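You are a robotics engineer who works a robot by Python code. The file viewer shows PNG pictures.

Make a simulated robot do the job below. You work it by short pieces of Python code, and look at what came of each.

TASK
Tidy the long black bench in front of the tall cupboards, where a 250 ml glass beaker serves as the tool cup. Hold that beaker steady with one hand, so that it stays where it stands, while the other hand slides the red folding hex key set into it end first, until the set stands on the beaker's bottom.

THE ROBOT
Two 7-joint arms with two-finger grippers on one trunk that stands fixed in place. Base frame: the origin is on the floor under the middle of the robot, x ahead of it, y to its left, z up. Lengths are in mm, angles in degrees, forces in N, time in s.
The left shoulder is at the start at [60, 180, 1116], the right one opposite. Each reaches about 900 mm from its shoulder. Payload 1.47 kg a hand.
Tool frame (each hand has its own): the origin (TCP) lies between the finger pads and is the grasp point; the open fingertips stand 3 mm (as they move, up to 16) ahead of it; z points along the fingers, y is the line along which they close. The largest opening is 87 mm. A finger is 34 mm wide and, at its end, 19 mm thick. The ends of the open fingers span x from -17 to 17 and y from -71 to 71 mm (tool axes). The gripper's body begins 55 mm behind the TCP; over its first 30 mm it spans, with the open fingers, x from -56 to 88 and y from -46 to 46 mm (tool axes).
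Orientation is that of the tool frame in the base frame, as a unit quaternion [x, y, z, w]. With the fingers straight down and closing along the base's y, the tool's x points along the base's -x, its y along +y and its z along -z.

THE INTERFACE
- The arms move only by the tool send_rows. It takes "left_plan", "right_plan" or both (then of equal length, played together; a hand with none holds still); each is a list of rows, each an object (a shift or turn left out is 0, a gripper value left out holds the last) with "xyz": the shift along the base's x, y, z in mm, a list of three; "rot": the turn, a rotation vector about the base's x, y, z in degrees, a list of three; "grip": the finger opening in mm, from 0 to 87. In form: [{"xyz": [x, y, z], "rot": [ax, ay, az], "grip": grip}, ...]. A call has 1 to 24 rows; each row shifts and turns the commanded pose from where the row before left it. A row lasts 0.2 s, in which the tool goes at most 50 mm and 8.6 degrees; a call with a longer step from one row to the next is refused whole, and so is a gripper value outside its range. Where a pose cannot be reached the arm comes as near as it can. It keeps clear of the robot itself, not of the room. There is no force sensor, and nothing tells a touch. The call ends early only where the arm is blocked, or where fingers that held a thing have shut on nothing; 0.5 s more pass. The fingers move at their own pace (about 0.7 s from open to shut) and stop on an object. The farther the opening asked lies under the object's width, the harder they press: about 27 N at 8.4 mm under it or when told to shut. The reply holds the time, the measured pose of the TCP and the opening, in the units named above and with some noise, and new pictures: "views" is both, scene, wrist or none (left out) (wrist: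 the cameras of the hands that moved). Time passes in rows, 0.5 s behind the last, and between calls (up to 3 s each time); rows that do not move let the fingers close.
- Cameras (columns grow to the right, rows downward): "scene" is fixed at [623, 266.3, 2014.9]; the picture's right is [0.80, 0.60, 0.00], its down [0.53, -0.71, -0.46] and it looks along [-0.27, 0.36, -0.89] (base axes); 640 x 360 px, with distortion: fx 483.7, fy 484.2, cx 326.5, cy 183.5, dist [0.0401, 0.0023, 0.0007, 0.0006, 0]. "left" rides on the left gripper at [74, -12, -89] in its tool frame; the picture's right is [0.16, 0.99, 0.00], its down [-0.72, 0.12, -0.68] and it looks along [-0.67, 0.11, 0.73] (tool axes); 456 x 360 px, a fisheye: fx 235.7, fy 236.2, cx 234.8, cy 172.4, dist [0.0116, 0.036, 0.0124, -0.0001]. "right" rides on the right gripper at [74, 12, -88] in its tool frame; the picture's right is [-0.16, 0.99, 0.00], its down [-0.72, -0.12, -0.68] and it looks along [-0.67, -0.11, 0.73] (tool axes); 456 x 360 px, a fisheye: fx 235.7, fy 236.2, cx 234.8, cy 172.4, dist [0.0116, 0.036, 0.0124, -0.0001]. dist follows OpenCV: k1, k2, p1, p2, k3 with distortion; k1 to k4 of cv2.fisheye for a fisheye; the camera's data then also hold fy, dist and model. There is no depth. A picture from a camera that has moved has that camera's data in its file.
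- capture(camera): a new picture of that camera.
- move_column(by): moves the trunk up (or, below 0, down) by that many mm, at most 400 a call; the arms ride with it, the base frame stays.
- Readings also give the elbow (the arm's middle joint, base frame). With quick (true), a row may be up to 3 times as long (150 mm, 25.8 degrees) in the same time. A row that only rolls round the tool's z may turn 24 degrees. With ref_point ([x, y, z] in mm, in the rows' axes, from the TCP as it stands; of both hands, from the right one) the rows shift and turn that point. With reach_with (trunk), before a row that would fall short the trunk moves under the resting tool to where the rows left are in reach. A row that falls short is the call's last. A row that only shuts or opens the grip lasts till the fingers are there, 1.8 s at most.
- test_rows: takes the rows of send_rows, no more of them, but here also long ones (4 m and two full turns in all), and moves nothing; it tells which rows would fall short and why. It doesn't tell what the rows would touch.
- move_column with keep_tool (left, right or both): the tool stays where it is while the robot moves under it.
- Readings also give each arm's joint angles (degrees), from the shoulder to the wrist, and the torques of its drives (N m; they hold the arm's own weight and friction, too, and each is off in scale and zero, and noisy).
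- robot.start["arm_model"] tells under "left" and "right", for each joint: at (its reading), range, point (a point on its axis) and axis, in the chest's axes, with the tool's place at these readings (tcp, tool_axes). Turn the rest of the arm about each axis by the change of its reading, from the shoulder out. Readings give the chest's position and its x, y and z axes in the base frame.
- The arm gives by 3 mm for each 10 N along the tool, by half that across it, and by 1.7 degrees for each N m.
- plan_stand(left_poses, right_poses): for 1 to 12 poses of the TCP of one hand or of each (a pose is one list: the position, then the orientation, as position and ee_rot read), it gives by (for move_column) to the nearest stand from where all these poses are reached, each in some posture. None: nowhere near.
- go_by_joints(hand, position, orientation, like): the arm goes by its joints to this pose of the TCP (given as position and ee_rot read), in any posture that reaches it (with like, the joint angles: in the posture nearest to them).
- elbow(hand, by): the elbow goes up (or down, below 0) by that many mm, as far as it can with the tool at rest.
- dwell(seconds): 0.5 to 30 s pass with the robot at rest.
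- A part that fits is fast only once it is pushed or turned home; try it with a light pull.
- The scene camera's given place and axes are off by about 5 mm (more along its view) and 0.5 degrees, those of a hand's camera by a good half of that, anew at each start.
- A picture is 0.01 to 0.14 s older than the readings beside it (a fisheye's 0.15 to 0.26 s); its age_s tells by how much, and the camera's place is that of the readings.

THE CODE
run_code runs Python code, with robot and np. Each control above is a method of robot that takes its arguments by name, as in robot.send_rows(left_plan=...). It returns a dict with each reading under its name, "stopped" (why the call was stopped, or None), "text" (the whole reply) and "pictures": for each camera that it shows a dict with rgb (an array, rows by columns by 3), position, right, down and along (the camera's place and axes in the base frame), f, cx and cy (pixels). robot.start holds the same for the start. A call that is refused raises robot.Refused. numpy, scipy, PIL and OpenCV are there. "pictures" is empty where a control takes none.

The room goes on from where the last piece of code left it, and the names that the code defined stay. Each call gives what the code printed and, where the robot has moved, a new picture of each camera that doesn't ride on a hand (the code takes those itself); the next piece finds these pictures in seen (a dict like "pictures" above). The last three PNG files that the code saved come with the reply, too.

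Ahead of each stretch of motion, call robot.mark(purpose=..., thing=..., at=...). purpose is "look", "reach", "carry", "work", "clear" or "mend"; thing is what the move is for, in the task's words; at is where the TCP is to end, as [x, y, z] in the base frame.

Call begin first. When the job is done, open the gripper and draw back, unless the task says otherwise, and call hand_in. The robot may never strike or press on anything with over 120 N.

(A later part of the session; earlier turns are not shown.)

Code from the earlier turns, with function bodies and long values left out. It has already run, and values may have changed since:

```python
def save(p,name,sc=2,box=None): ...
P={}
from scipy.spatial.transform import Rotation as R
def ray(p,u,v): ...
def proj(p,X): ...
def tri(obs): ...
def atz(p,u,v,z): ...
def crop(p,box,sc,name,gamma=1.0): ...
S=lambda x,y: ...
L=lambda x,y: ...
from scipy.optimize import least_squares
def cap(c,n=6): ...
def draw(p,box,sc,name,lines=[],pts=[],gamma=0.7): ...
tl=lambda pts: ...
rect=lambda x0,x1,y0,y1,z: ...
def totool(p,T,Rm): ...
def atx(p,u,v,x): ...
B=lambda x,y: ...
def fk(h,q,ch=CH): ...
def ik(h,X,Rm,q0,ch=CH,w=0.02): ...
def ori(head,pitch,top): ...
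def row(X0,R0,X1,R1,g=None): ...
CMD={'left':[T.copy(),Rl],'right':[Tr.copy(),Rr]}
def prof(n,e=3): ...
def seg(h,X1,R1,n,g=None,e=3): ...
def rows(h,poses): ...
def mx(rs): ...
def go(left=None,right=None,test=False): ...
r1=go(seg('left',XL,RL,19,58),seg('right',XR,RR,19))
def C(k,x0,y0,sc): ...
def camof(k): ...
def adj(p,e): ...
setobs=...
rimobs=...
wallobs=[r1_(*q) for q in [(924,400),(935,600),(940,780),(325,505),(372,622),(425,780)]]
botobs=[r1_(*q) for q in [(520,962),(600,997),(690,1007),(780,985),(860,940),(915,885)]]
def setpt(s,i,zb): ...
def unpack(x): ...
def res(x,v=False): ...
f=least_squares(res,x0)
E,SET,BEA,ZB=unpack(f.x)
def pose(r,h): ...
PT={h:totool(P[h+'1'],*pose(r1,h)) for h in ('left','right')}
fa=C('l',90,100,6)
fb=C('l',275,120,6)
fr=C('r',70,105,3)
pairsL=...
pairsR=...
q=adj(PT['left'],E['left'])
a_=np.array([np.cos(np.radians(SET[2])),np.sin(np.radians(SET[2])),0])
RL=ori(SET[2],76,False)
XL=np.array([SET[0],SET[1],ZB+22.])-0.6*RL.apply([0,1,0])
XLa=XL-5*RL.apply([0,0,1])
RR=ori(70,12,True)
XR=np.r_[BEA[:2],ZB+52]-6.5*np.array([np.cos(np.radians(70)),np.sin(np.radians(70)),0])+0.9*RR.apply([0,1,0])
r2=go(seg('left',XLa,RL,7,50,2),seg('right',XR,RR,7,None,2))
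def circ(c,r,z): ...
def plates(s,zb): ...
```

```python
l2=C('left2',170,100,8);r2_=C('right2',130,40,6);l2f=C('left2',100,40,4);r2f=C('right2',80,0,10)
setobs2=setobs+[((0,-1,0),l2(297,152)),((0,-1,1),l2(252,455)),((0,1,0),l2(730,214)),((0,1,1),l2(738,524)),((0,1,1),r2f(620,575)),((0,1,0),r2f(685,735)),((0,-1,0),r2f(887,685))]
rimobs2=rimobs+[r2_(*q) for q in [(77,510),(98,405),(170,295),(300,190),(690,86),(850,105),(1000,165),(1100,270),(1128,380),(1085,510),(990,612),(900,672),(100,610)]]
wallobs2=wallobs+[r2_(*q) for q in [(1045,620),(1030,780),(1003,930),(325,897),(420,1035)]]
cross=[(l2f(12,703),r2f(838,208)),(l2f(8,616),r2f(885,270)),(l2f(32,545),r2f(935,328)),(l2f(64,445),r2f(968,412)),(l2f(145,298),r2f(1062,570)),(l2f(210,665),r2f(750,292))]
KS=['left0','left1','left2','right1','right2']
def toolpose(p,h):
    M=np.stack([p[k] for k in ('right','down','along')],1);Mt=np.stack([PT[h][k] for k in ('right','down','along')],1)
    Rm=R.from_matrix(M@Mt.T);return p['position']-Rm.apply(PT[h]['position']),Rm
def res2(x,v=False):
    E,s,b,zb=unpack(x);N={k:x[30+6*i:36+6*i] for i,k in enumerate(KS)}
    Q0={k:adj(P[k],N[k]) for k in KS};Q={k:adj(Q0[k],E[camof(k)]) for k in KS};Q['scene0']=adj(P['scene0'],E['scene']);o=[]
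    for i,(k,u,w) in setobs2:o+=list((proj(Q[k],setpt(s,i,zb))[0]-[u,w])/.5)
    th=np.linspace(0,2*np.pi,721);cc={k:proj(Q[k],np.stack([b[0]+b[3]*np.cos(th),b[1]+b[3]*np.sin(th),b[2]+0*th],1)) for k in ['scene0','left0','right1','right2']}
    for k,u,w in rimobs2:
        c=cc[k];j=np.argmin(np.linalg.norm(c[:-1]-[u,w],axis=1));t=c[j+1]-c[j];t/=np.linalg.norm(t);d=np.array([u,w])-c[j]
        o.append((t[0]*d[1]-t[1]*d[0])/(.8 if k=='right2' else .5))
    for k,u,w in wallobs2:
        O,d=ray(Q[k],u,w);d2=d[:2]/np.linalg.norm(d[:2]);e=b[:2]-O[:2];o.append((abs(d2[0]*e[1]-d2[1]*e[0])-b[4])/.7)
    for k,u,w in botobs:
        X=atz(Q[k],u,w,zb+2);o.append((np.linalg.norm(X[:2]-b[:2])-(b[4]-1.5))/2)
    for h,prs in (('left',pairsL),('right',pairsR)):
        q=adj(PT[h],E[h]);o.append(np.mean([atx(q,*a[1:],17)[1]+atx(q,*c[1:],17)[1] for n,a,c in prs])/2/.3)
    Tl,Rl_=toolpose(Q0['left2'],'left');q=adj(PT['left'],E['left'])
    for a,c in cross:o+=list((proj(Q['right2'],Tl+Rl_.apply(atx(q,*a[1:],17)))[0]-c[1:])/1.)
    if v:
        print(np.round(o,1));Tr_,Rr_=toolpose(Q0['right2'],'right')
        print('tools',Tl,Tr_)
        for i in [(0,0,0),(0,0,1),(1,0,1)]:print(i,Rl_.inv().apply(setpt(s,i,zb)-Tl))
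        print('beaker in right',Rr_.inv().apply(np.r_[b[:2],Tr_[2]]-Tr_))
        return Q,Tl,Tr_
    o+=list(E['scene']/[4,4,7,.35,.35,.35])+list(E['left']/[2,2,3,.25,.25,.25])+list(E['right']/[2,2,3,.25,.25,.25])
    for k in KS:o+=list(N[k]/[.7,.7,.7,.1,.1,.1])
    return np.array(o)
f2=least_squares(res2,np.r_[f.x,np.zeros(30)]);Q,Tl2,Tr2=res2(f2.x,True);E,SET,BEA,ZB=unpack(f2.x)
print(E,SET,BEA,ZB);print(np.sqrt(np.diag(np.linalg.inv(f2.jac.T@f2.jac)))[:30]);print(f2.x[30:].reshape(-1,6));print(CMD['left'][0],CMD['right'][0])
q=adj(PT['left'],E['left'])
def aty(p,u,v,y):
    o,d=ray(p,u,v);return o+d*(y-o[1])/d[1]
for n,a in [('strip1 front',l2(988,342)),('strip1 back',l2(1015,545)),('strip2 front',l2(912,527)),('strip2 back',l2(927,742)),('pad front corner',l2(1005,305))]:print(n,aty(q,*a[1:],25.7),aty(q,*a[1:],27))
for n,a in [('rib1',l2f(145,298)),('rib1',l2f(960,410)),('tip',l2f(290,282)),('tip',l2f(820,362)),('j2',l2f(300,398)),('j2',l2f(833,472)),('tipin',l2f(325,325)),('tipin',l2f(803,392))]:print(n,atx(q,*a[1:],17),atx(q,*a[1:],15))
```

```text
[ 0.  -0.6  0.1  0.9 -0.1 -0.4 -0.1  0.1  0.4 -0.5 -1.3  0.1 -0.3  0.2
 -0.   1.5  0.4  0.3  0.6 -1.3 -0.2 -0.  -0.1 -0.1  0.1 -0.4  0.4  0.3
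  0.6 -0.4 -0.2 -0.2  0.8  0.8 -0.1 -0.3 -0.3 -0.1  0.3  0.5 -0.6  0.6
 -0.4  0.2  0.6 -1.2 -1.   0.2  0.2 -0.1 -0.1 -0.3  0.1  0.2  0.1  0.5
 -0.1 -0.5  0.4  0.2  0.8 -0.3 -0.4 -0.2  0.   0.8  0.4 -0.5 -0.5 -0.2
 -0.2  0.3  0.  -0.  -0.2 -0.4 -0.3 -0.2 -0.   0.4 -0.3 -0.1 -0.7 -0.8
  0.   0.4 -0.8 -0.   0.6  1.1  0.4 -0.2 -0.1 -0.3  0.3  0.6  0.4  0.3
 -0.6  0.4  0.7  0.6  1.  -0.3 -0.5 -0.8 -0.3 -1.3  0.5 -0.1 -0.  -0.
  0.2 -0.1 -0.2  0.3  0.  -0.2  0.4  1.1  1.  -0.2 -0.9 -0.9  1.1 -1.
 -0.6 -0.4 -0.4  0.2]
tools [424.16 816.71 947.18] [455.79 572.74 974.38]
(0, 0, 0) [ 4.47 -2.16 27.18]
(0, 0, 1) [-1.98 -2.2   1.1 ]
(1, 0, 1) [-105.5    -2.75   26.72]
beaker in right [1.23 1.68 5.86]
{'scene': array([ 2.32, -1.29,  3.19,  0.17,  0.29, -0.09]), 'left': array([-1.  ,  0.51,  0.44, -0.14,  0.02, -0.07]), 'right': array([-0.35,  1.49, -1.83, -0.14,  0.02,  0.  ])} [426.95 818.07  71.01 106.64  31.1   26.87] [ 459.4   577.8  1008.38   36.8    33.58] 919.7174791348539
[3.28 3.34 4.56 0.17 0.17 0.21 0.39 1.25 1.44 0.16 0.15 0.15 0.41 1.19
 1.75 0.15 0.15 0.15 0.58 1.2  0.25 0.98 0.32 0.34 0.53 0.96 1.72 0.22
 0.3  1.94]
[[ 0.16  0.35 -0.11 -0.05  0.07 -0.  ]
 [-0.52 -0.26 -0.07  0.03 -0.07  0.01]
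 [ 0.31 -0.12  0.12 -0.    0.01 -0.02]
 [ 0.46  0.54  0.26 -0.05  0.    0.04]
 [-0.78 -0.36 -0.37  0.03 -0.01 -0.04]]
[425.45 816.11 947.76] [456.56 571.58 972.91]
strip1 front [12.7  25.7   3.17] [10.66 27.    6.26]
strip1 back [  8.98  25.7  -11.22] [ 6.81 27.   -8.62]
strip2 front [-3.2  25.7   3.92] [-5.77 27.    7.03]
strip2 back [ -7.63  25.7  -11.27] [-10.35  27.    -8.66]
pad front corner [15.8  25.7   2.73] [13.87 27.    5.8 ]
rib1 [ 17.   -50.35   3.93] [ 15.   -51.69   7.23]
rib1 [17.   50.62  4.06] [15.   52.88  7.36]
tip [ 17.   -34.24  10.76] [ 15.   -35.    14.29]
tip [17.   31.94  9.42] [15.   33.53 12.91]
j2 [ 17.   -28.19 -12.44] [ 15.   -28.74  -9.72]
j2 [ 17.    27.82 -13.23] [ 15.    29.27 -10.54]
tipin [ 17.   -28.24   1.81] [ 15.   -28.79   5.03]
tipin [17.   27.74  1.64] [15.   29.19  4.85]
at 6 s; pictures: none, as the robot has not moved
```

```python
XL=CMD['left'][0]-2.2*RL.apply([0,1,0])+1.7*a_+[0,0,-6.3]
XR=CMD['right'][0]+1.6*RR.apply([0,1,0])+[0,0,-0.5]
Lp=seg('left',XL,RL,2,None,1)+[(XL,RL,g) for g in (44,38,30,20,20)]
Rp=seg('right',XR,RR,2,76,1)+[(XR,RR,g) for g in (70,66,62,58,58)]
robot.mark(purpose='reach',thing='red folding hex key set (left hand) and glass beaker (right hand)',at=[float(v) for v in XL])
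r3=go(Lp,Rp)
if r3:
    for c in ['scene','left','right']:
        P[c+'3'],_=cap(c,6)
    draw(adj(P['left3'],E['left']),(100,70,380,250),4,'a.png',plates(SET,ZB),gamma=.6)
    draw(adj(P['right3'],E['right']),(60,0,420,280),3,'b.png',[circ(BEA,BEA[3],BEA[2]),circ(BEA,BEA[4],ZB)])
    draw(adj(P['scene3'],E['scene']),(270,125,450,325),5,'c.png',[circ(BEA,BEA[3],BEA[2])])
```

```text
{'left_plan': array([3.4, 0. ]), 'right_plan': array([0.8, 0. ])} every row is in reach
None
t: 8.8
left_position: [427.6, 818.5, 941.2]
left_ee_rot: [-0.578, 0.806, 0.072, 0.102]
left_width: 30.3
left_joint angles: [52.2, 55.6, -17.8, 35.2, 2.1, 58.8, 11.6]
left_joint torques: [-5.04, -25.17, -0.2, -10.0, -0.13, -0.19, 0.0]
left_elbow: [247.8, 484.4, 1194.0]
right_position: [457.3, 572.0, 971.7]
right_ee_rot: [0.636, 0.446, 0.515, -0.362]
right_width: 62.0
right_joint angles: [-33.0, 110.1, 70.4, 46.7, 13.6, -14.8, 74.6]
right_joint torques: [-4.66, -17.77, 5.71, 0.79, -0.37, 0.16, 0.01]
right_elbow: [323.0, 70.9, 1058.8]
left joints allow a turn about the tool's z of: [190.0, -170.0]
right joints allow a turn about the tool's z of: [130.0, -270.0]
trunk travel left (down, up): [-115.0, 115.0]
chest position: [29.8, -0.4, 1115.5]
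chest axes: [[1.0, 0.0, 0.0001], [0.0, 1.0, 0.0002], [-0.0001, -0.0002, 1.0]]
left err [-0.48  1.49 -0.26] [ 0.3  -0.21  0.13]
right err [-0.76  0.97 -0.71] [0.06 0.04 0.13]
at 9 s; pictures: scene, a.png, b.png, c.png
```

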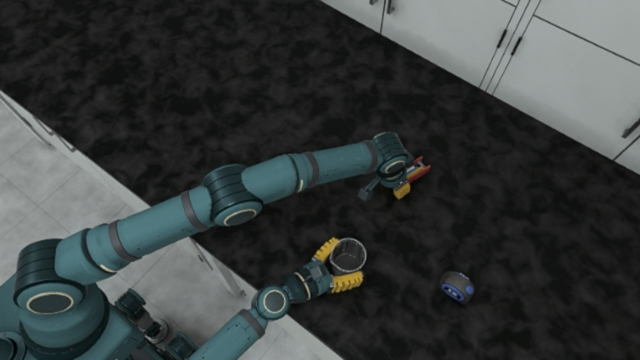

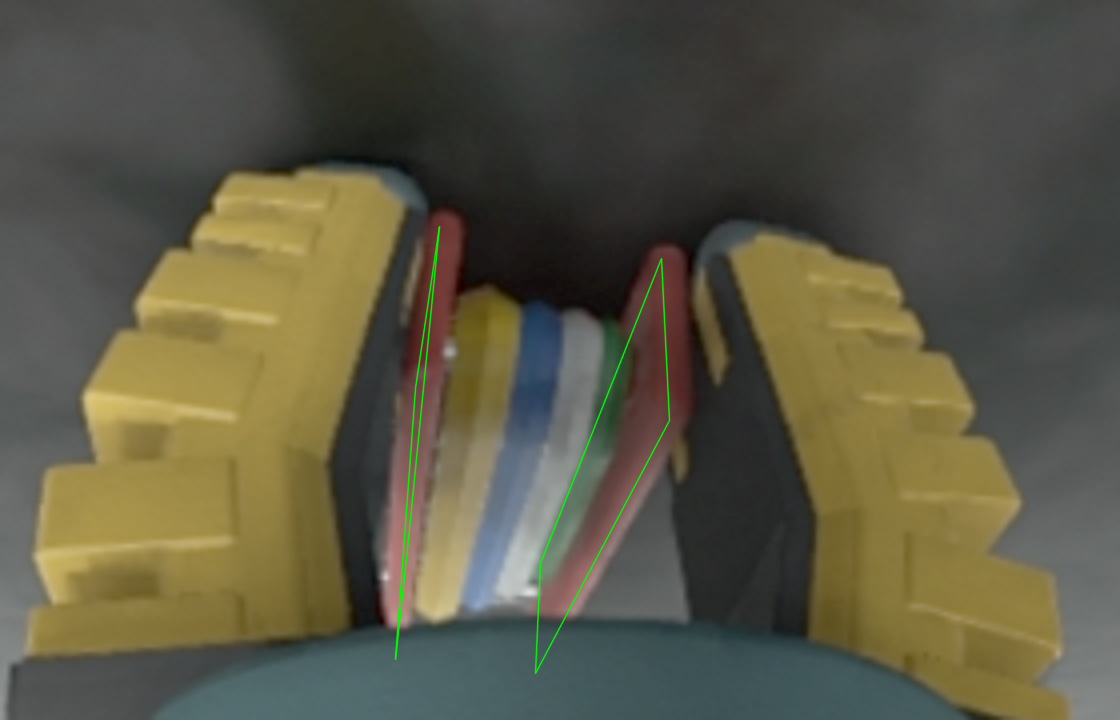

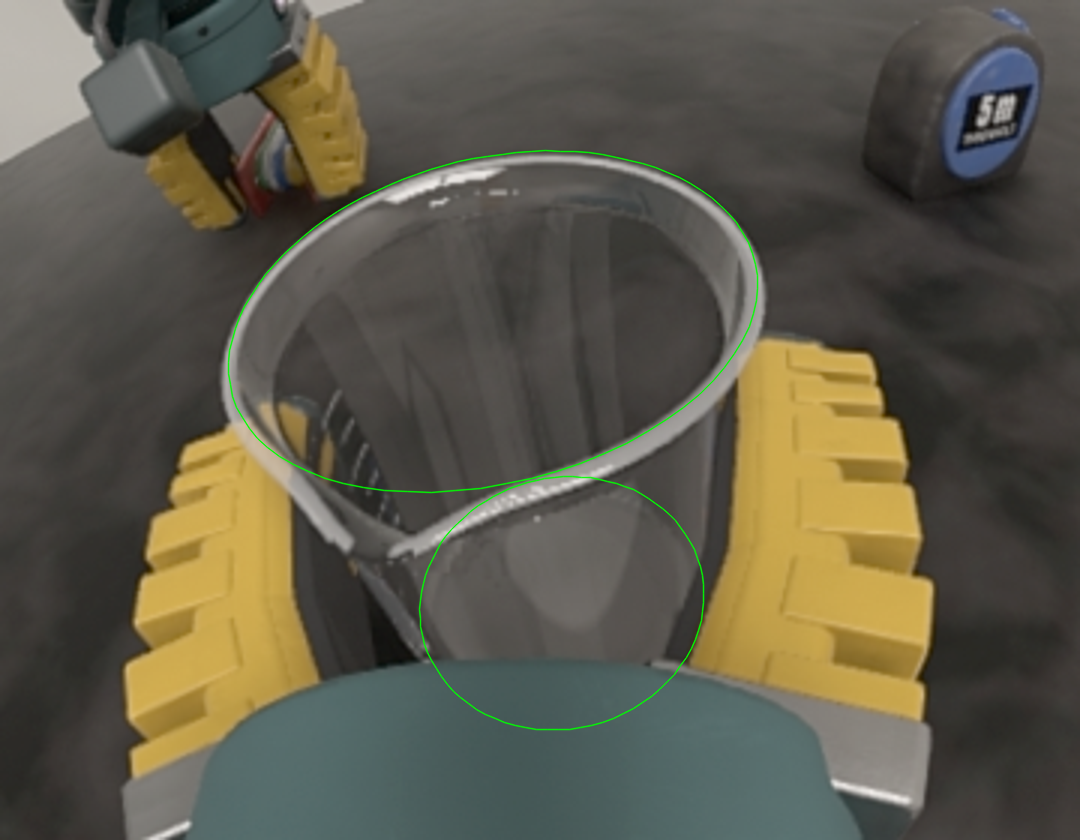

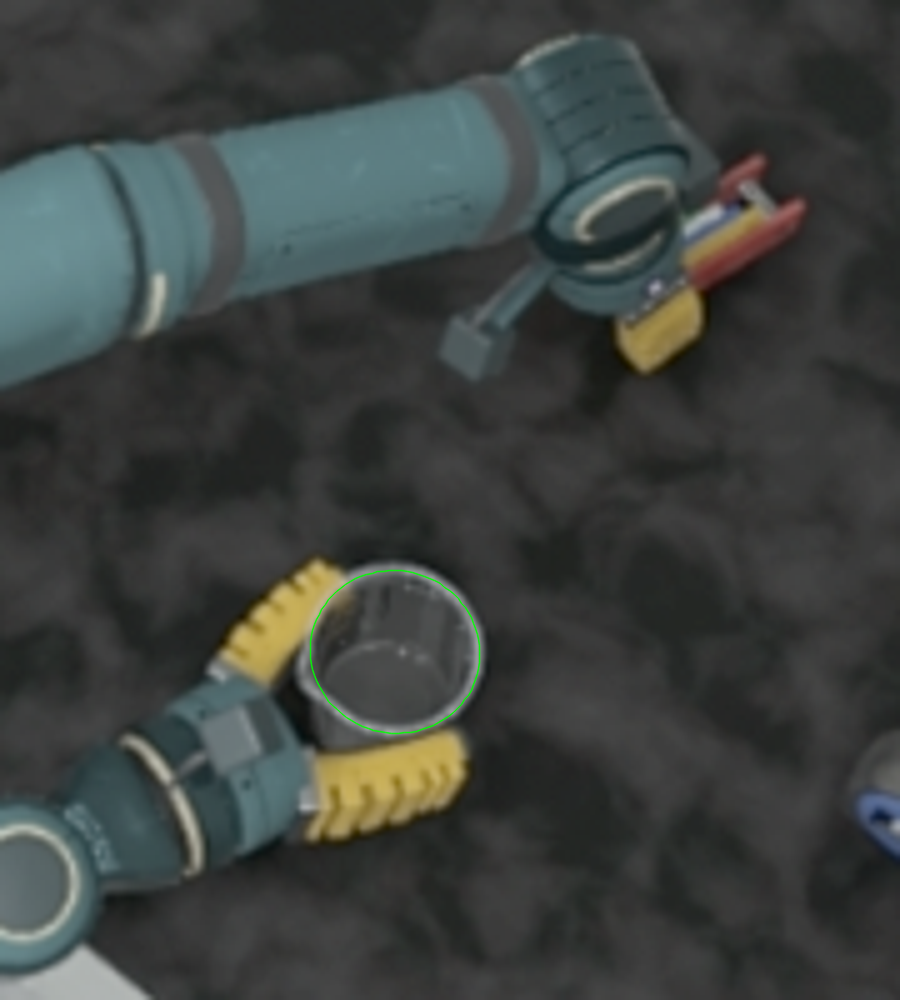

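```python
RLb=ori(SET[2],88,False);XLb=XL-50*a_+[0,0,48]
pp=[]
for s in prof(7,2):
    pp.append((XL-50*a_*s**1.5+np.array([0,0,48*s]),ori(71.15,76+12*s**1.5,False),None))
robot.mark(purpose='carry',thing='red folding hex key set',at=[float(BEA[0]),float(BEA[1]),1135.])
r4=go(pp)
if r4:
    for c in ['scene','left','right']:
        P[c+'4'],_=cap(c,4)
    crop(P['left4'],(100,70,380,250),4,'a.png',.6)
    crop(P['right4'],(0,0,360,200),3,'b.png',.7)
    crop(P['scene4'],(270,125,450,325),5,'c.png',.7)
```

```text
{'left_plan': array([14.5,  2.8])} every row is in reach
None
t: 10.5
left_position: [410.5, 769.6, 988.4]
left_ee_rot: [-0.584, 0.812, 0.011, 0.014]
left_width: 29.9
left_joint angles: [50.4, 48.9, -17.1, 40.2, 2.5, 72.7, 11.3]
left_joint torques: [-5.35, -27.39, -0.35, -12.03, -0.28, -0.14, -0.06]
left_elbow: [243.9, 476.6, 1236.0]
right_position: [457.8, 572.4, 971.7]
right_ee_rot: [0.636, 0.447, 0.515, -0.362]
right_width: 62.0
right_joint angles: [-33.0, 110.1, 70.4, 46.6, 13.5, -14.7, 74.6]
right_joint torques: [-4.72, -17.45, 5.45, 0.61, -0.37, 0.33, 0.03]
right_elbow: [323.0, 70.9, 1058.8]
left joints allow a turn about the tool's z of: [190.0, -170.0]
trunk travel left (down, up): [-115.0, 115.0]
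chest position: [29.9, -0.1, 1115.5]
chest axes: [[1.0, 0.0, 0.0], [0.0, 1.0, -0.0001], [0.0, 0.0001, 1.0]]
left err [-1.43 -0.09 -1.06] [0.06 0.07 0.3 ]
right err [-0.26  1.37 -0.71] [0.  0.  0.2]
at 11 s; pictures: scene, a.png, b.png, c.png
```

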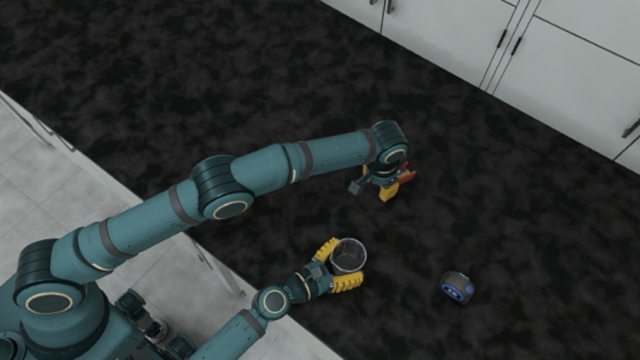

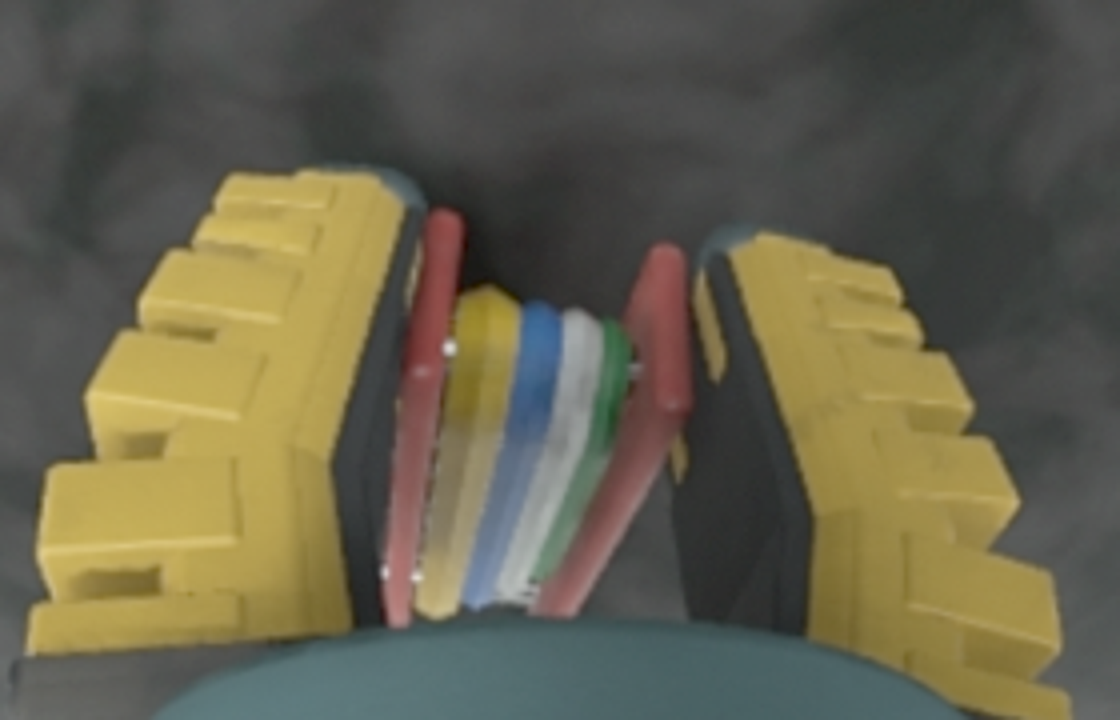

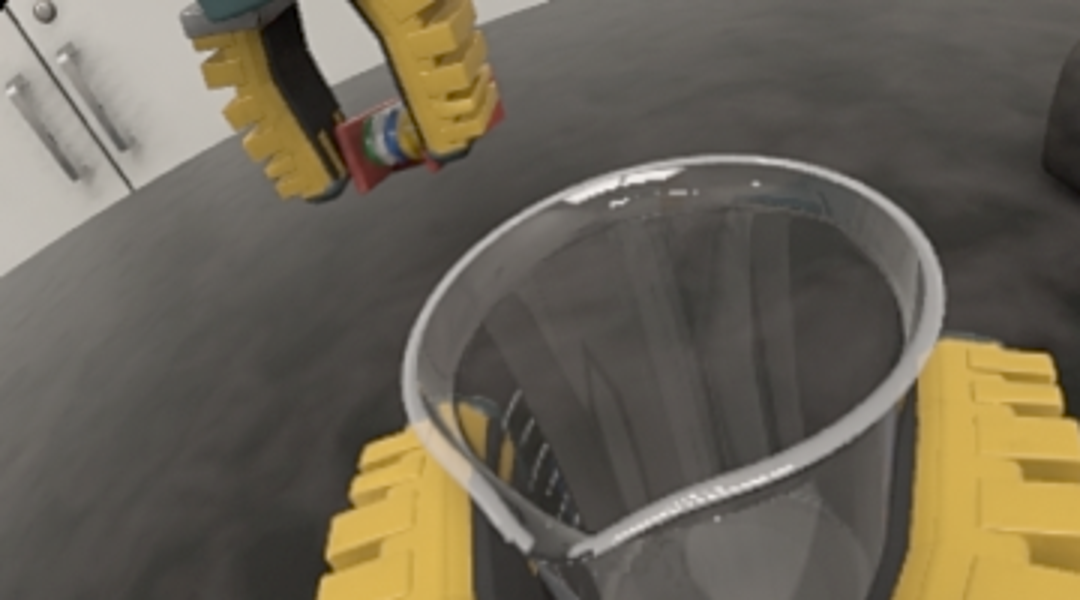

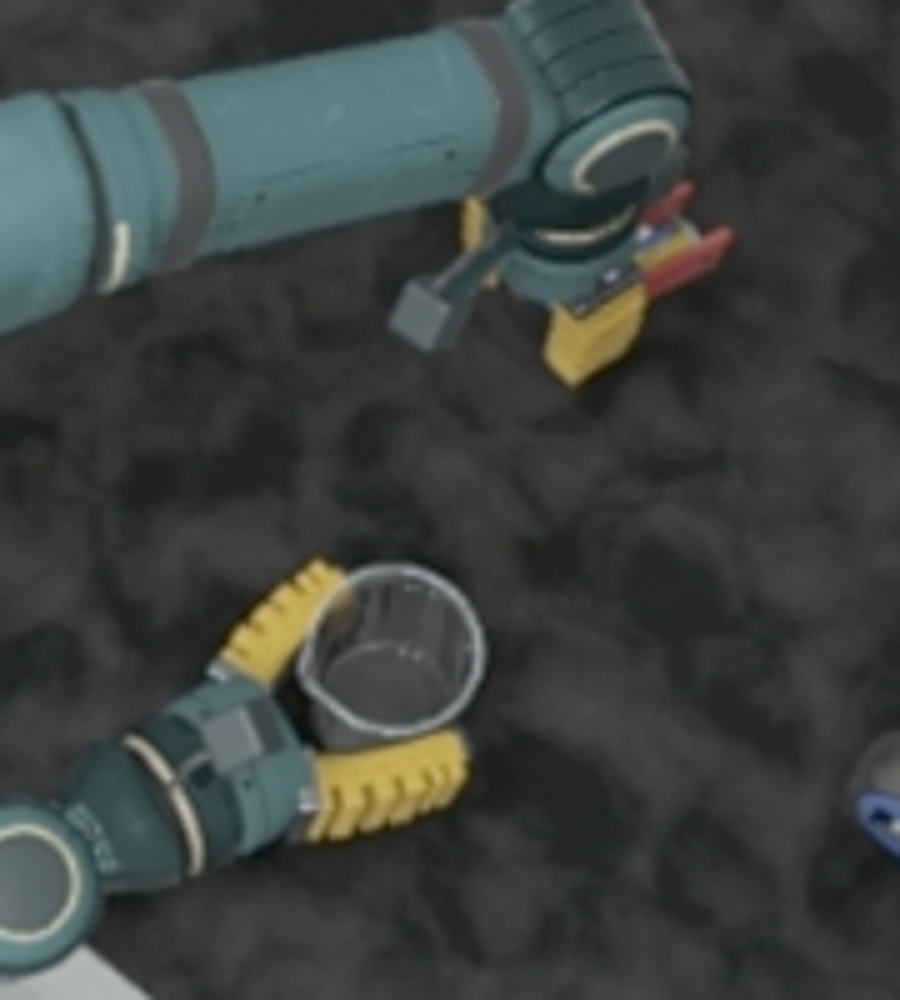

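```python
Tg=XL+np.array([-1,0.6,-0.6])
SB=SET.copy();SB[4]=36
SETT=np.array([RL.inv().apply(setpt(SB,(e,s,t),ZB)-Tg) for e in (0,.5,1) for s in (-1,1) for t in (0,1)])
LOW=RL.inv().apply(setpt(SB,(1,0,.5),ZB)-Tg);print(LOW)
HEAD=322
RI=ori(HEAD,14.5,True);XI=np.r_[BEA[:2],BEA[2]+16]-RI.apply(LOW);print(XI)
X0,R0=CMD['left'];rv=(RI*R0.inv()).as_rotvec();print(np.degrees(np.linalg.norm(rv)))
c1=X0+[0,-45,75];c2=XI+[-22,65,8]
pp=[]
for s in prof(18,3):
    X=(1-s)**3*X0+3*s*(1-s)**2*c1+3*s*s*(1-s)*c2+s**3*XI;Rm=R.from_rotvec(rv*s)*R0;pp.append((X,Rm,None))
    W=X+Rm.apply(SETT);print(X.round(),'low z',W[:,2].min().round(),'r',np.linalg.norm(W[-4:,:2]-BEA[:2],axis=1).min().round(),'cam',(X+Rm.apply([80,-12,-90])).round(),'wrist',np.linalg.norm(X+Rm.apply([0,0,-192])-[60,180,1116]).round())
go(pp+[(XI-[0,0,105],RI,None)],test=True)
```

```text
[-102.      0.03   33.37]
[ 454.08  581.99 1131.48]
101.08460596354271
[412. 768. 993.] low z 948.0 r 279.0 cam [ 397.  687. 1082.] wrist 685.0
[ 412.  762. 1001.] low z 951.0 r 273.0 cam [ 399.  686. 1094.] wrist 688.0
[ 413.  754. 1014.] low z 957.0 r 263.0 cam [ 402.  684. 1112.] wrist 692.0
[ 414.  743. 1028.] low z 963.0 r 250.0 cam [ 404.  682. 1132.] wrist 695.0
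[ 415.  732. 1042.] low z 969.0 r 236.0 cam [ 407.  679. 1151.] wrist 697.0
[ 417.  721. 1056.] low z 976.0 r 220.0 cam [ 409.  677. 1168.] wrist 697.0
[ 419.  709. 1069.] low z 982.0 r 203.0 cam [ 411.  675. 1184.] wrist 695.0
[ 422.  696. 1081.] low z 988.0 r 184.0 cam [ 412.  672. 1199.] wrist 691.0
[ 425.  683. 1092.] low z 994.0 r 162.0 cam [ 413.  669. 1211.] wrist 685.0
[ 428.  670. 1102.] low z 999.0 r 140.0 cam [ 414.  666. 1222.] wrist 678.0
[ 431.  657. 1110.] low z 1005.0 r 117.0 cam [ 414.  662. 1230.] wrist 668.0
[ 435.  644. 1118.] low z 1010.0 r 93.0 cam [ 414.  658. 1236.] wrist 656.0
[ 439.  630. 1124.] low z 1014.0 r 69.0 cam [ 413.  654. 1240.] wrist 642.0
[ 443.  617. 1128.] low z 1018.0 r 45.0 cam [ 413.  649. 1241.] wrist 626.0
[ 447.  604. 1131.] low z 1021.0 r 22.0 cam [ 411.  643. 1240.] wrist 609.0
[ 451.  592. 1132.] low z 1023.0 r 9.0 cam [ 410.  638. 1236.] wrist 592.0
[ 453.  585. 1132.] low z 1024.0 r 18.0 cam [ 409.  634. 1233.] wrist 581.0
[ 454.  582. 1131.] low z 1024.0 r 22.0 cam [ 409.  633. 1231.] wrist 576.0
{'left_plan': array([105. ,   6.6])} every row is in reach
at 11 s; pictures: scene
```

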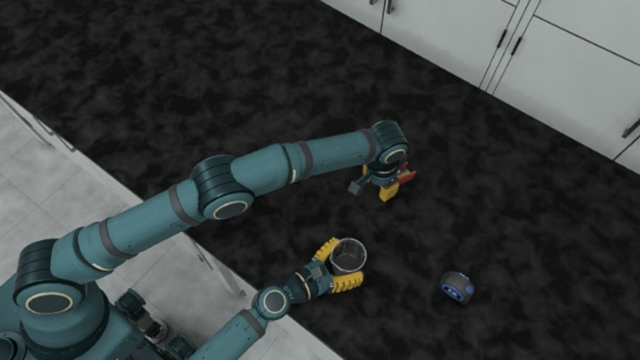

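```python
c1=X0+[-10,-68,72];c2=XI+[-26,52,12]
pp=[]
for s in prof(18,3):
    X=(1-s)**3*X0+3*s*(1-s)**2*c1+3*s*s*(1-s)*c2+s**3*XI;Rm=R.from_rotvec(rv*s)*R0;pp.append((X,Rm,None))
print([int(np.linalg.norm(X+Rm.apply([0,0,-192])-[60,180,1116])) for X,Rm,_ in pp])
robot.mark(purpose='carry',thing='red folding hex key set',at=[float(v) for v in XI])
r5=go(pp)
if r5:
    for c in ['scene','left','right']:
        P[c+'5'],_=cap(c,6)
    save(P['left5'],'a.png',2);save(P['right5'],'b.png',2)
    crop(P['scene5'],(230,150,410,330),5,'c.png',.7)
```

```text
[683, 684, 684, 685, 684, 683, 680, 676, 671, 664, 655, 645, 633, 619, 604, 589, 580, 576]
{'left_plan': array([19.3,  6.6])} every row is in reach
None
t: 14.6
left_position: [453.6, 581.5, 1131.0]
left_ee_rot: [0.749, -0.256, 0.577, 0.201]
left_width: 30.3
left_joint angles: [62.3, 26.4, 0.5, 82.3, 63.8, 84.9, 54.4]
left_joint torques: [-3.33, -23.38, 2.2, -9.8, 1.64, 1.09, -0.16]
left_elbow: [151.9, 446.7, 1347.8]
right_position: [457.8, 572.4, 971.7]
right_ee_rot: [0.636, 0.447, 0.515, -0.362]
right_width: 62.0
right_joint angles: [-33.0, 110.1, 70.4, 46.6, 13.5, -14.8, 74.6]
right_joint torques: [-4.28, -17.34, 5.84, 0.87, -0.36, 0.23, 0.06]
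right_elbow: [324.5, 69.4, 1060.8]
left joints allow a turn about the tool's z of: [230.0, -120.0]
trunk travel left (down, up): [-115.0, 115.0]
chest position: [30.0, -0.1, 1115.5]
chest axes: [[1.0, 0.0, -0.0001], [0.0, 1.0, -0.0001], [0.0001, 0.0001, 1.0]]
left err [-0.48 -0.49 -0.48] [-0.15  0.33  0.01]
right err [-0.26  1.37 -0.71] [0.  0.  0.2]
at 15 s; pictures: scene, a.png, b.png, c.png
```

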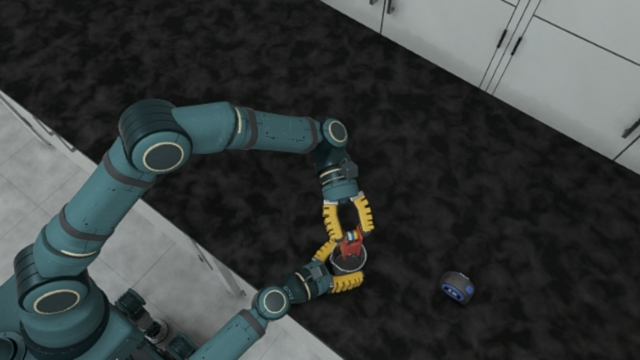

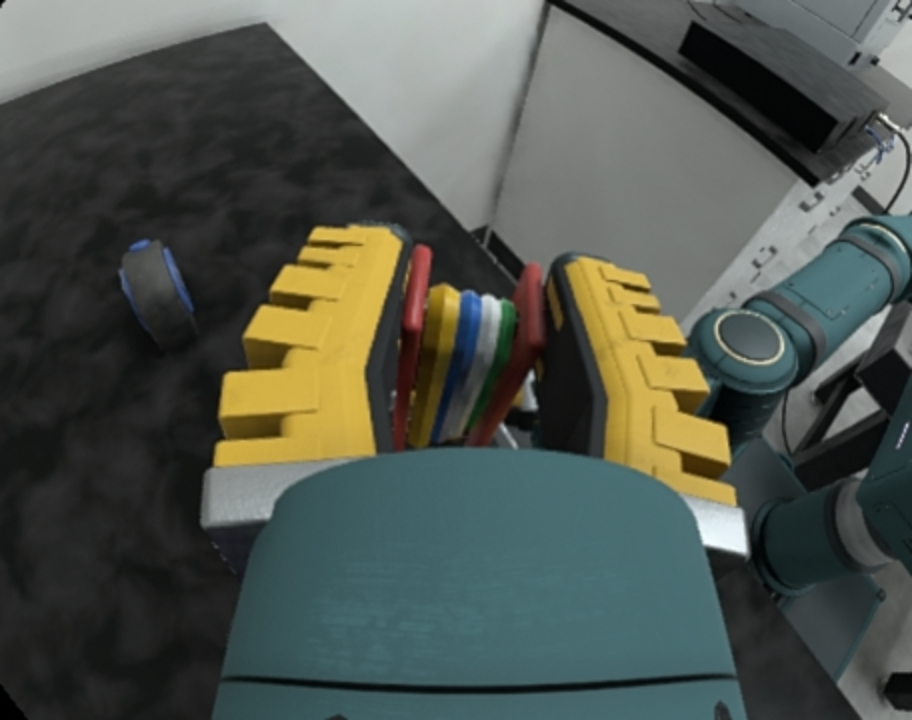

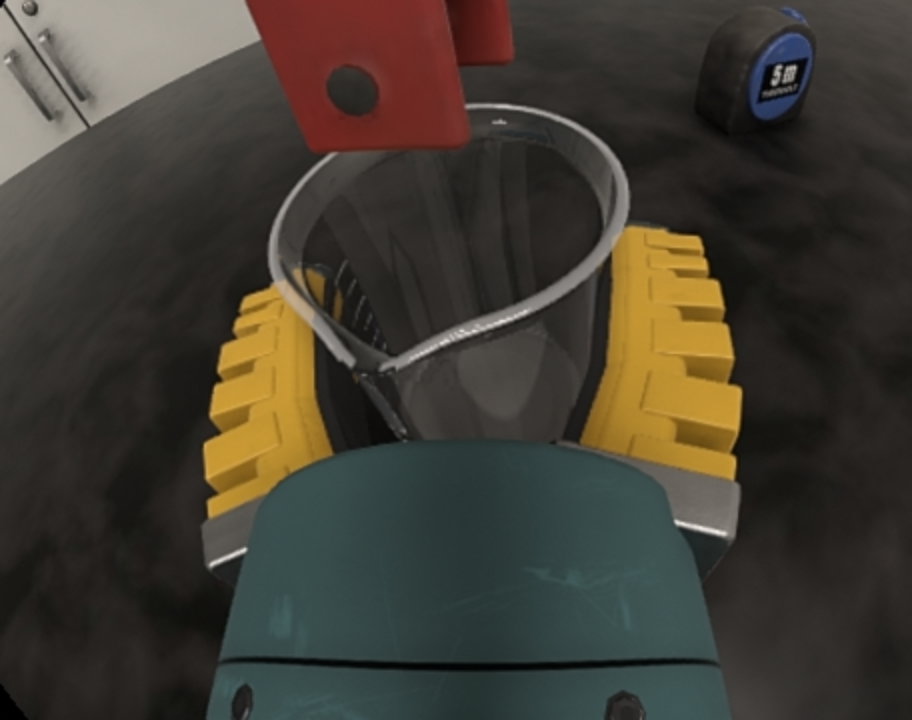

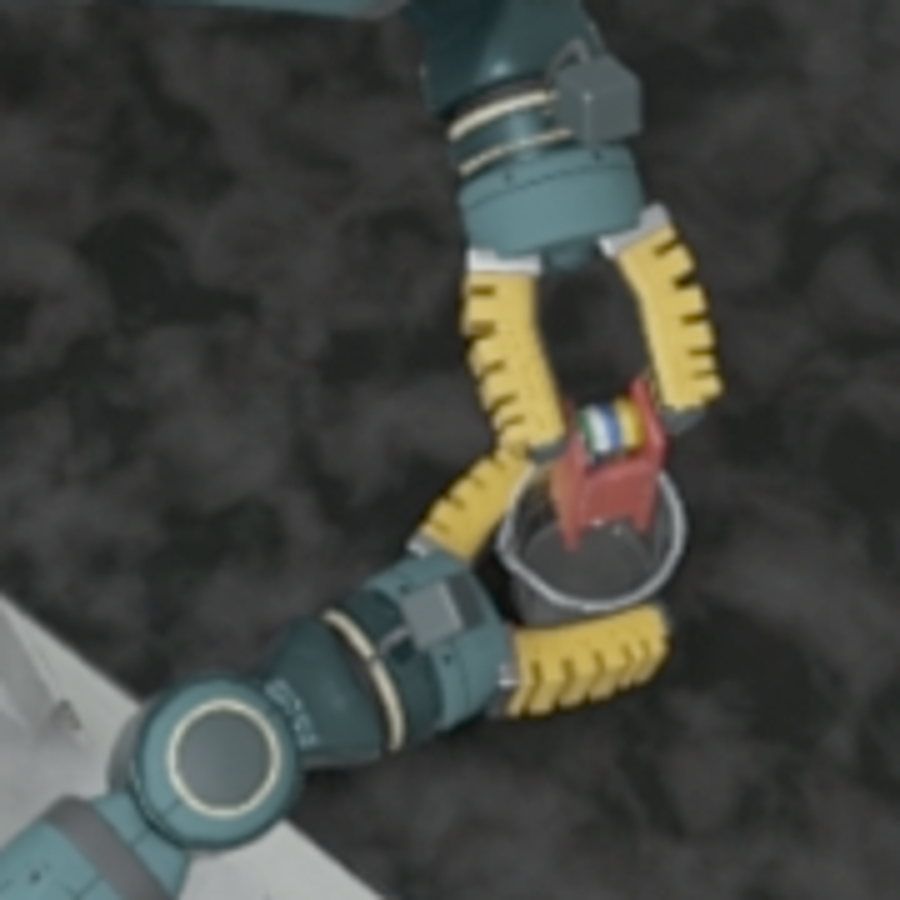

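```python
def setlines(X,Rm):
    out=[]
    for sd in (1,-1):
        out.append(X+Rm.apply(np.array([RL.inv().apply(setpt(SB,(e,sd,t),ZB)-Tg) for e,t in [(0,0),(0,1),(.25,1),(.5,1),(.75,1),(1,1),(1,0),(.75,0),(.5,0),(.25,0),(0,0)]])))
    return out
X5,R5=pose(r5,'left')
draw(adj(P['right5'],E['right']),(110,0,330,200),5,'a.png',setlines(X5,R5)+[circ(BEA,BEA[3],BEA[2])])
draw(adj(P['scene5'],E['scene']),(310,195,390,285),11,'b.png',setlines(X5,R5)+[circ(BEA,BEA[3],BEA[2])])
draw(adj(P['left5'],E['left']),(170,100,310,230),8,'c.png',setlines(*toolpose(P['left5'],'left')))
```

```text
at 15 s; pictures: a.png, b.png, c.png
```

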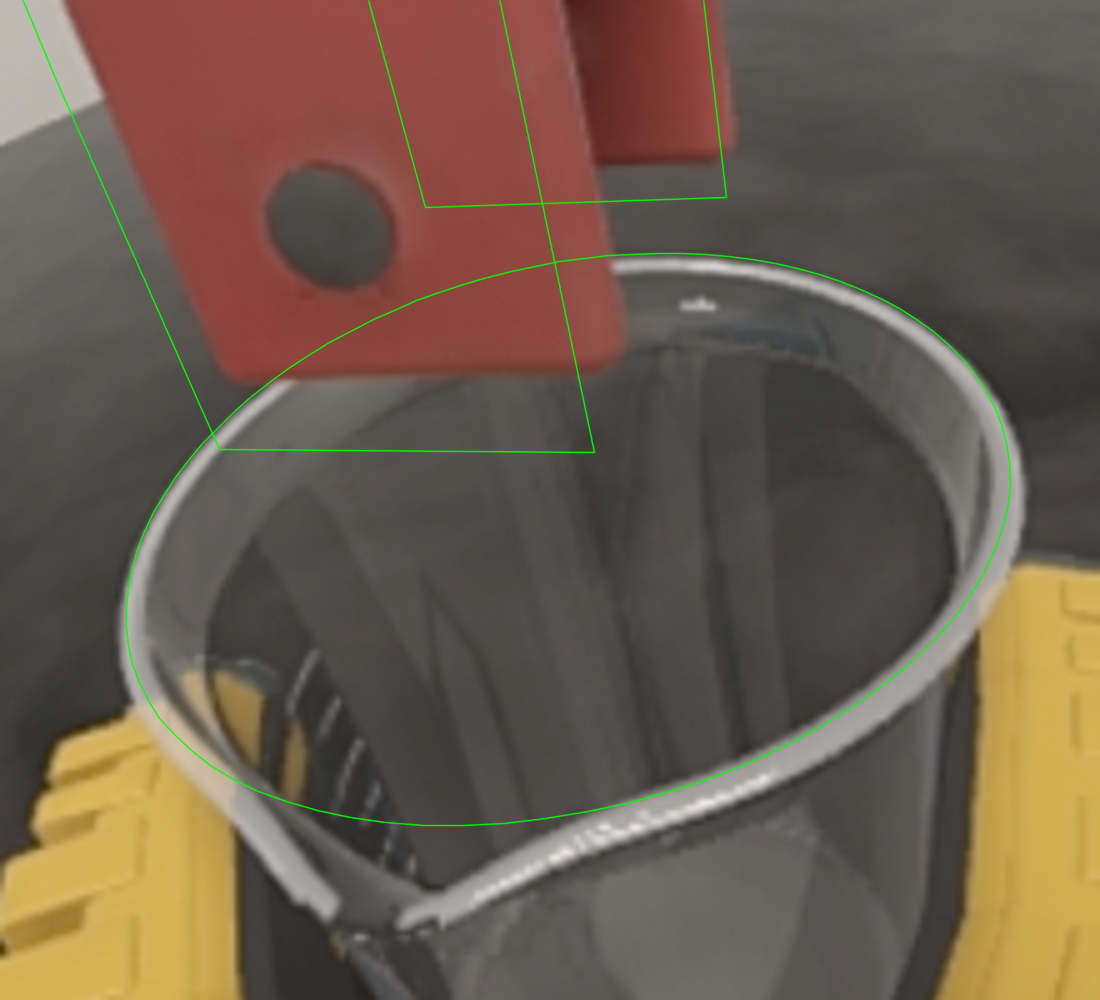

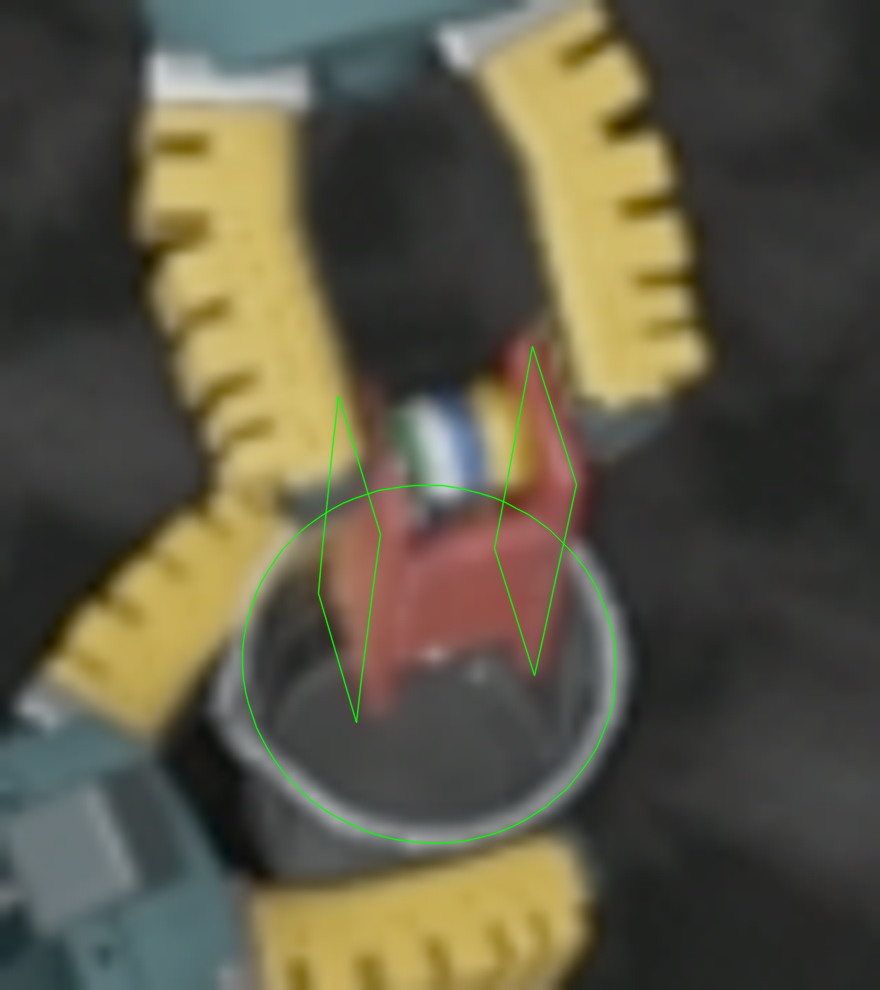

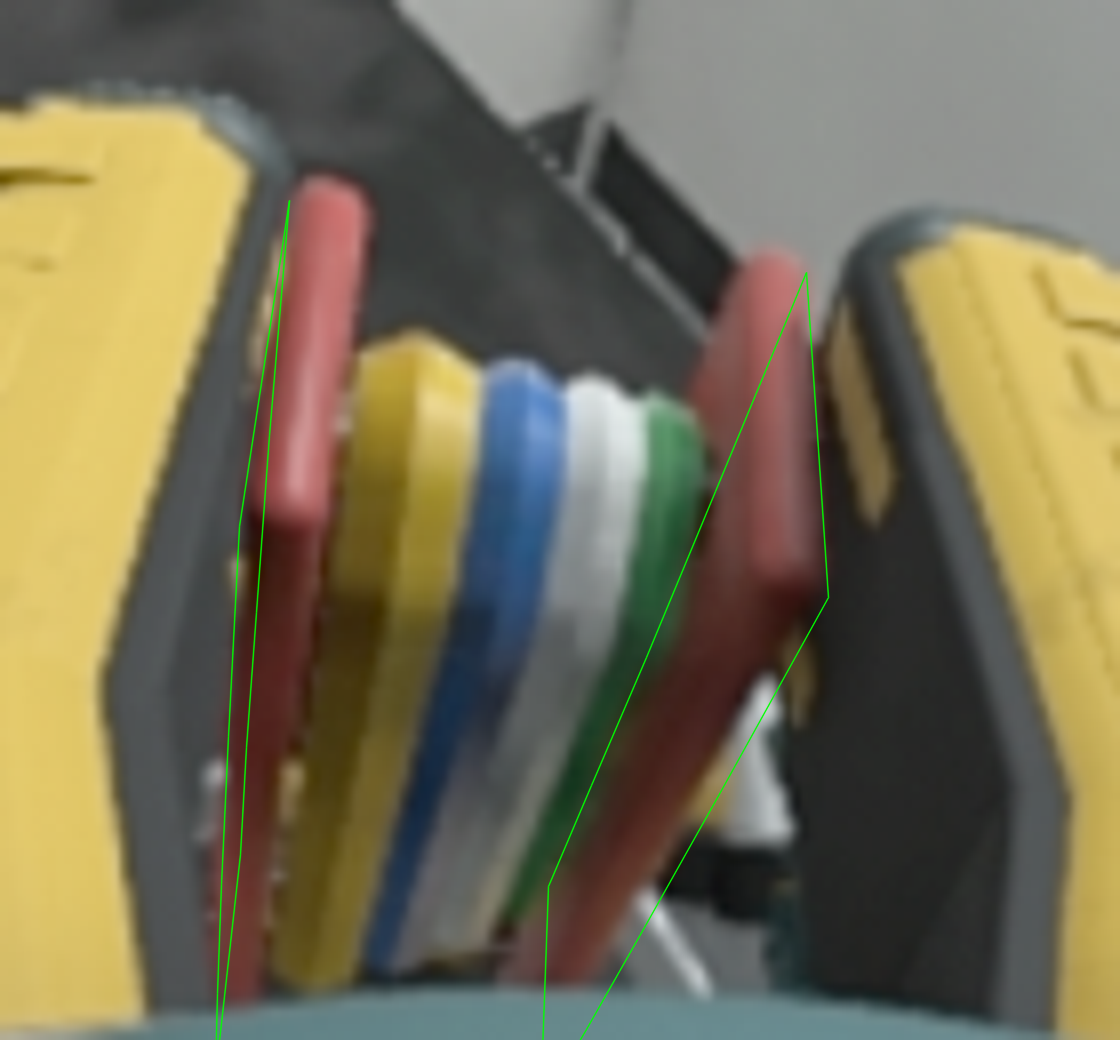

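```python
r5_=C('right5',110,0,5);s5=C('scene5',310,195,11);l5=C('left5',170,100,8)
def linedist(p,ob,A,Bp):
    c=proj(p,A+np.linspace(-.1,1.1,400)[:,None]*(Bp-A));uv=np.array(ob[1:]);j=np.argmin(np.linalg.norm(c[:-1]-uv,axis=1));t=c[j+1]-c[j];t/=np.linalg.norm(t);d=uv-c[j];return t[0]*d[1]-t[1]*d[0]
def rimdist(p,obs,b):
    th=np.linspace(0,2*np.pi,721);c=proj(p,np.stack([b[0]+b[3]*np.cos(th),b[1]+b[3]*np.sin(th),b[2]+0*th],1));o=[]
    for k,u,w in obs:
        j=np.argmin(np.linalg.norm(c[:-1]-[u,w],axis=1));t=c[j+1]-c[j];t/=np.linalg.norm(t);d=np.array([u,w])-c[j];o.append(t[0]*d[1]-t[1]*d[0])
    return o
qr=adj(P['right5'],E['right']);qs=adj(P['scene5'],E['scene']);ql=adj(P['left5'],E['left'])
rim5=[r5_(*q) for q in [(133,610),(160,520),(240,425),(690,265),(850,300),(960,372),(1007,490),(970,610),(890,690),(150,700)]]
b5=least_squares(lambda b:rimdist(qr,rim5,np.r_[b,BEA[3]]),BEA[:3]).x;print('rim',b5)
hv=np.array([np.cos(np.radians(HEAD)),np.sin(np.radians(HEAD)),0]);gv=RI.apply([0,1,0]);Z=np.array([0,0,1.])
def sp(x,e,y,t,Ls=106.6,H=27.5): # e 0 top /1 low ; t 1 = key side
    return x[:3]+R.from_rotvec(np.radians(x[3:6])).apply(Z*Ls*(1-e)+gv*y+hv*H*(.5-t))
def res5(x):
    H=x[6];Ls=x[7];S_=lambda e,y,t:sp(x,e,y,t,Ls,H);o=[]
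    for q in [(68,0),(135,165),(212,345)]:o.append(linedist(qr,r5_(*q),S_(0,16.5,1),S_(1,16.5,1)))
    for q in [(602,200),(624,320)]:o.append(linedist(qr,r5_(*q),S_(0,14.5,0),S_(1,14.5,0)))
    for q in [(260,383),(570,376)]:o.append(linedist(qr,r5_(*q),S_(1,17,0),S_(1,17,1)))
    for q in [(620,165),(700,162)]:o.append(linedist(qr,r5_(*q),S_(1,-14.2,0),S_(1,-14.2,1)))
    for q in [(718,5),(735,120)]:o.append(linedist(qr,r5_(*q),S_(0,-16.6,0),S_(1,-16.6,0)))
    for (e,y,t),q in [((0,-15.6,1),(523,335)),((0,15.6,1),(365,385)),((1,15.6,0),(377,712)),((1,-15.6,0),(540,675))]:o+=list((proj(qs,S_(e,y,t))[0]-s5(*q)[1:])/.7)
    for (e,y,t),q in [((0,-15.6,0),(330,178)),((0,-15.6,1),(293,512)),((0,15.6,0),(775,252)),((0,15.6,1),(788,580))]:o+=list((proj(ql,S_(e,y,t)+x[8:11])[0]-l5(*q)[1:])/.7)
    o.append(linedist(ql,l5(235,985),S_(0,-15.6,1),S_(1,-15.6,1)));o.append(linedist(ql,l5(585,980),S_(0,17.5,1),S_(1,17.5,1)))
    return np.r_[o,(H-27.3)/.5,(Ls-107)/1.2,x[8:11]/1.5]
f5=least_squares(res5,np.r_[BEA[:2],1026,0,0,0,27.5,107,0,0,0]);print(f5.x,np.round(f5.fun,1))
```

```text
rim [ 459.36  577.95 1006.84]
[ 460.17  578.45 1027.21    0.61   -0.07    0.03   27.72  105.83    0.03
   -0.35   -2.11] [ 0.   0.5  0.7 -0.3 -0.2 -0.1 -0.1  0.2  0.4  0.2 -0.5  0.1  0.6 -1.2
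 -0.2  0.6  0.4 -0.5 -0.1  0.5  0.5 -1.4  0.2  0.1 -0.8  0.9 -0.1 -0.2
  0.9  0.8 -1.   0.  -0.2 -1.4]
at 15 s; pictures: none, as the robot has not moved
```

```python
XJ=XI+[-0.6,-0.4,-100]
robot.mark(purpose='carry',thing='red folding hex key set',at=[float(XJ[0]),float(XJ[1]),1026.])
r6=go(seg('left',XJ,RI,12,None,3))
if r6:
    for c in ['scene','left','right']:
        P[c+'6'],_=cap(c,6)
    crop(P['left6'],(100,70,380,250),4,'a.png',.7);crop(P['right6'],(50,0,350,240),4,'b.png',.7)
    crop(P['scene6'],(270,170,400,310),7,'c.png',.7)
```

```text
{'left_plan': array([10.6,  0. ])} every row is in reach
None
t: 17.2
left_position: [453.8, 583.1, 1030.6]
left_ee_rot: [0.749, -0.255, 0.579, 0.2]
left_width: 30.3
left_joint angles: [63.8, 35.9, 0.1, 83.0, 64.3, 82.0, 44.4]
left_joint torques: [-3.87, -23.78, 2.4, -8.68, 1.47, 1.23, -0.17]
left_elbow: [167.2, 478.8, 1297.5]
right_position: [457.8, 572.3, 971.7]
right_ee_rot: [0.636, 0.447, 0.515, -0.362]
right_width: 62.3
right_joint angles: [-33.0, 110.1, 70.4, 46.7, 13.6, -14.8, 74.6]
right_joint torques: [-4.57, -17.31, 5.74, 0.51, -0.3, 0.18, 0.05]
right_elbow: [324.5, 69.4, 1060.8]
left joints allow a turn about the tool's z of: [290.0, -130.0]
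trunk travel left (down, up): [-115.0, 115.0]
chest position: [30.0, -0.1, 1115.5]
chest axes: [[1.0, 0.0, -0.0001], [0.0, 1.0, -0.0001], [0.0001, 0.0001, 1.0]]
left err [ 0.32  1.51 -0.88] [-0.19  0.16  0.21]
right err [-0.26  1.27 -0.71] [0.  0.  0.2]
at 17 s; pictures: scene, a.png, b.png, c.png
```

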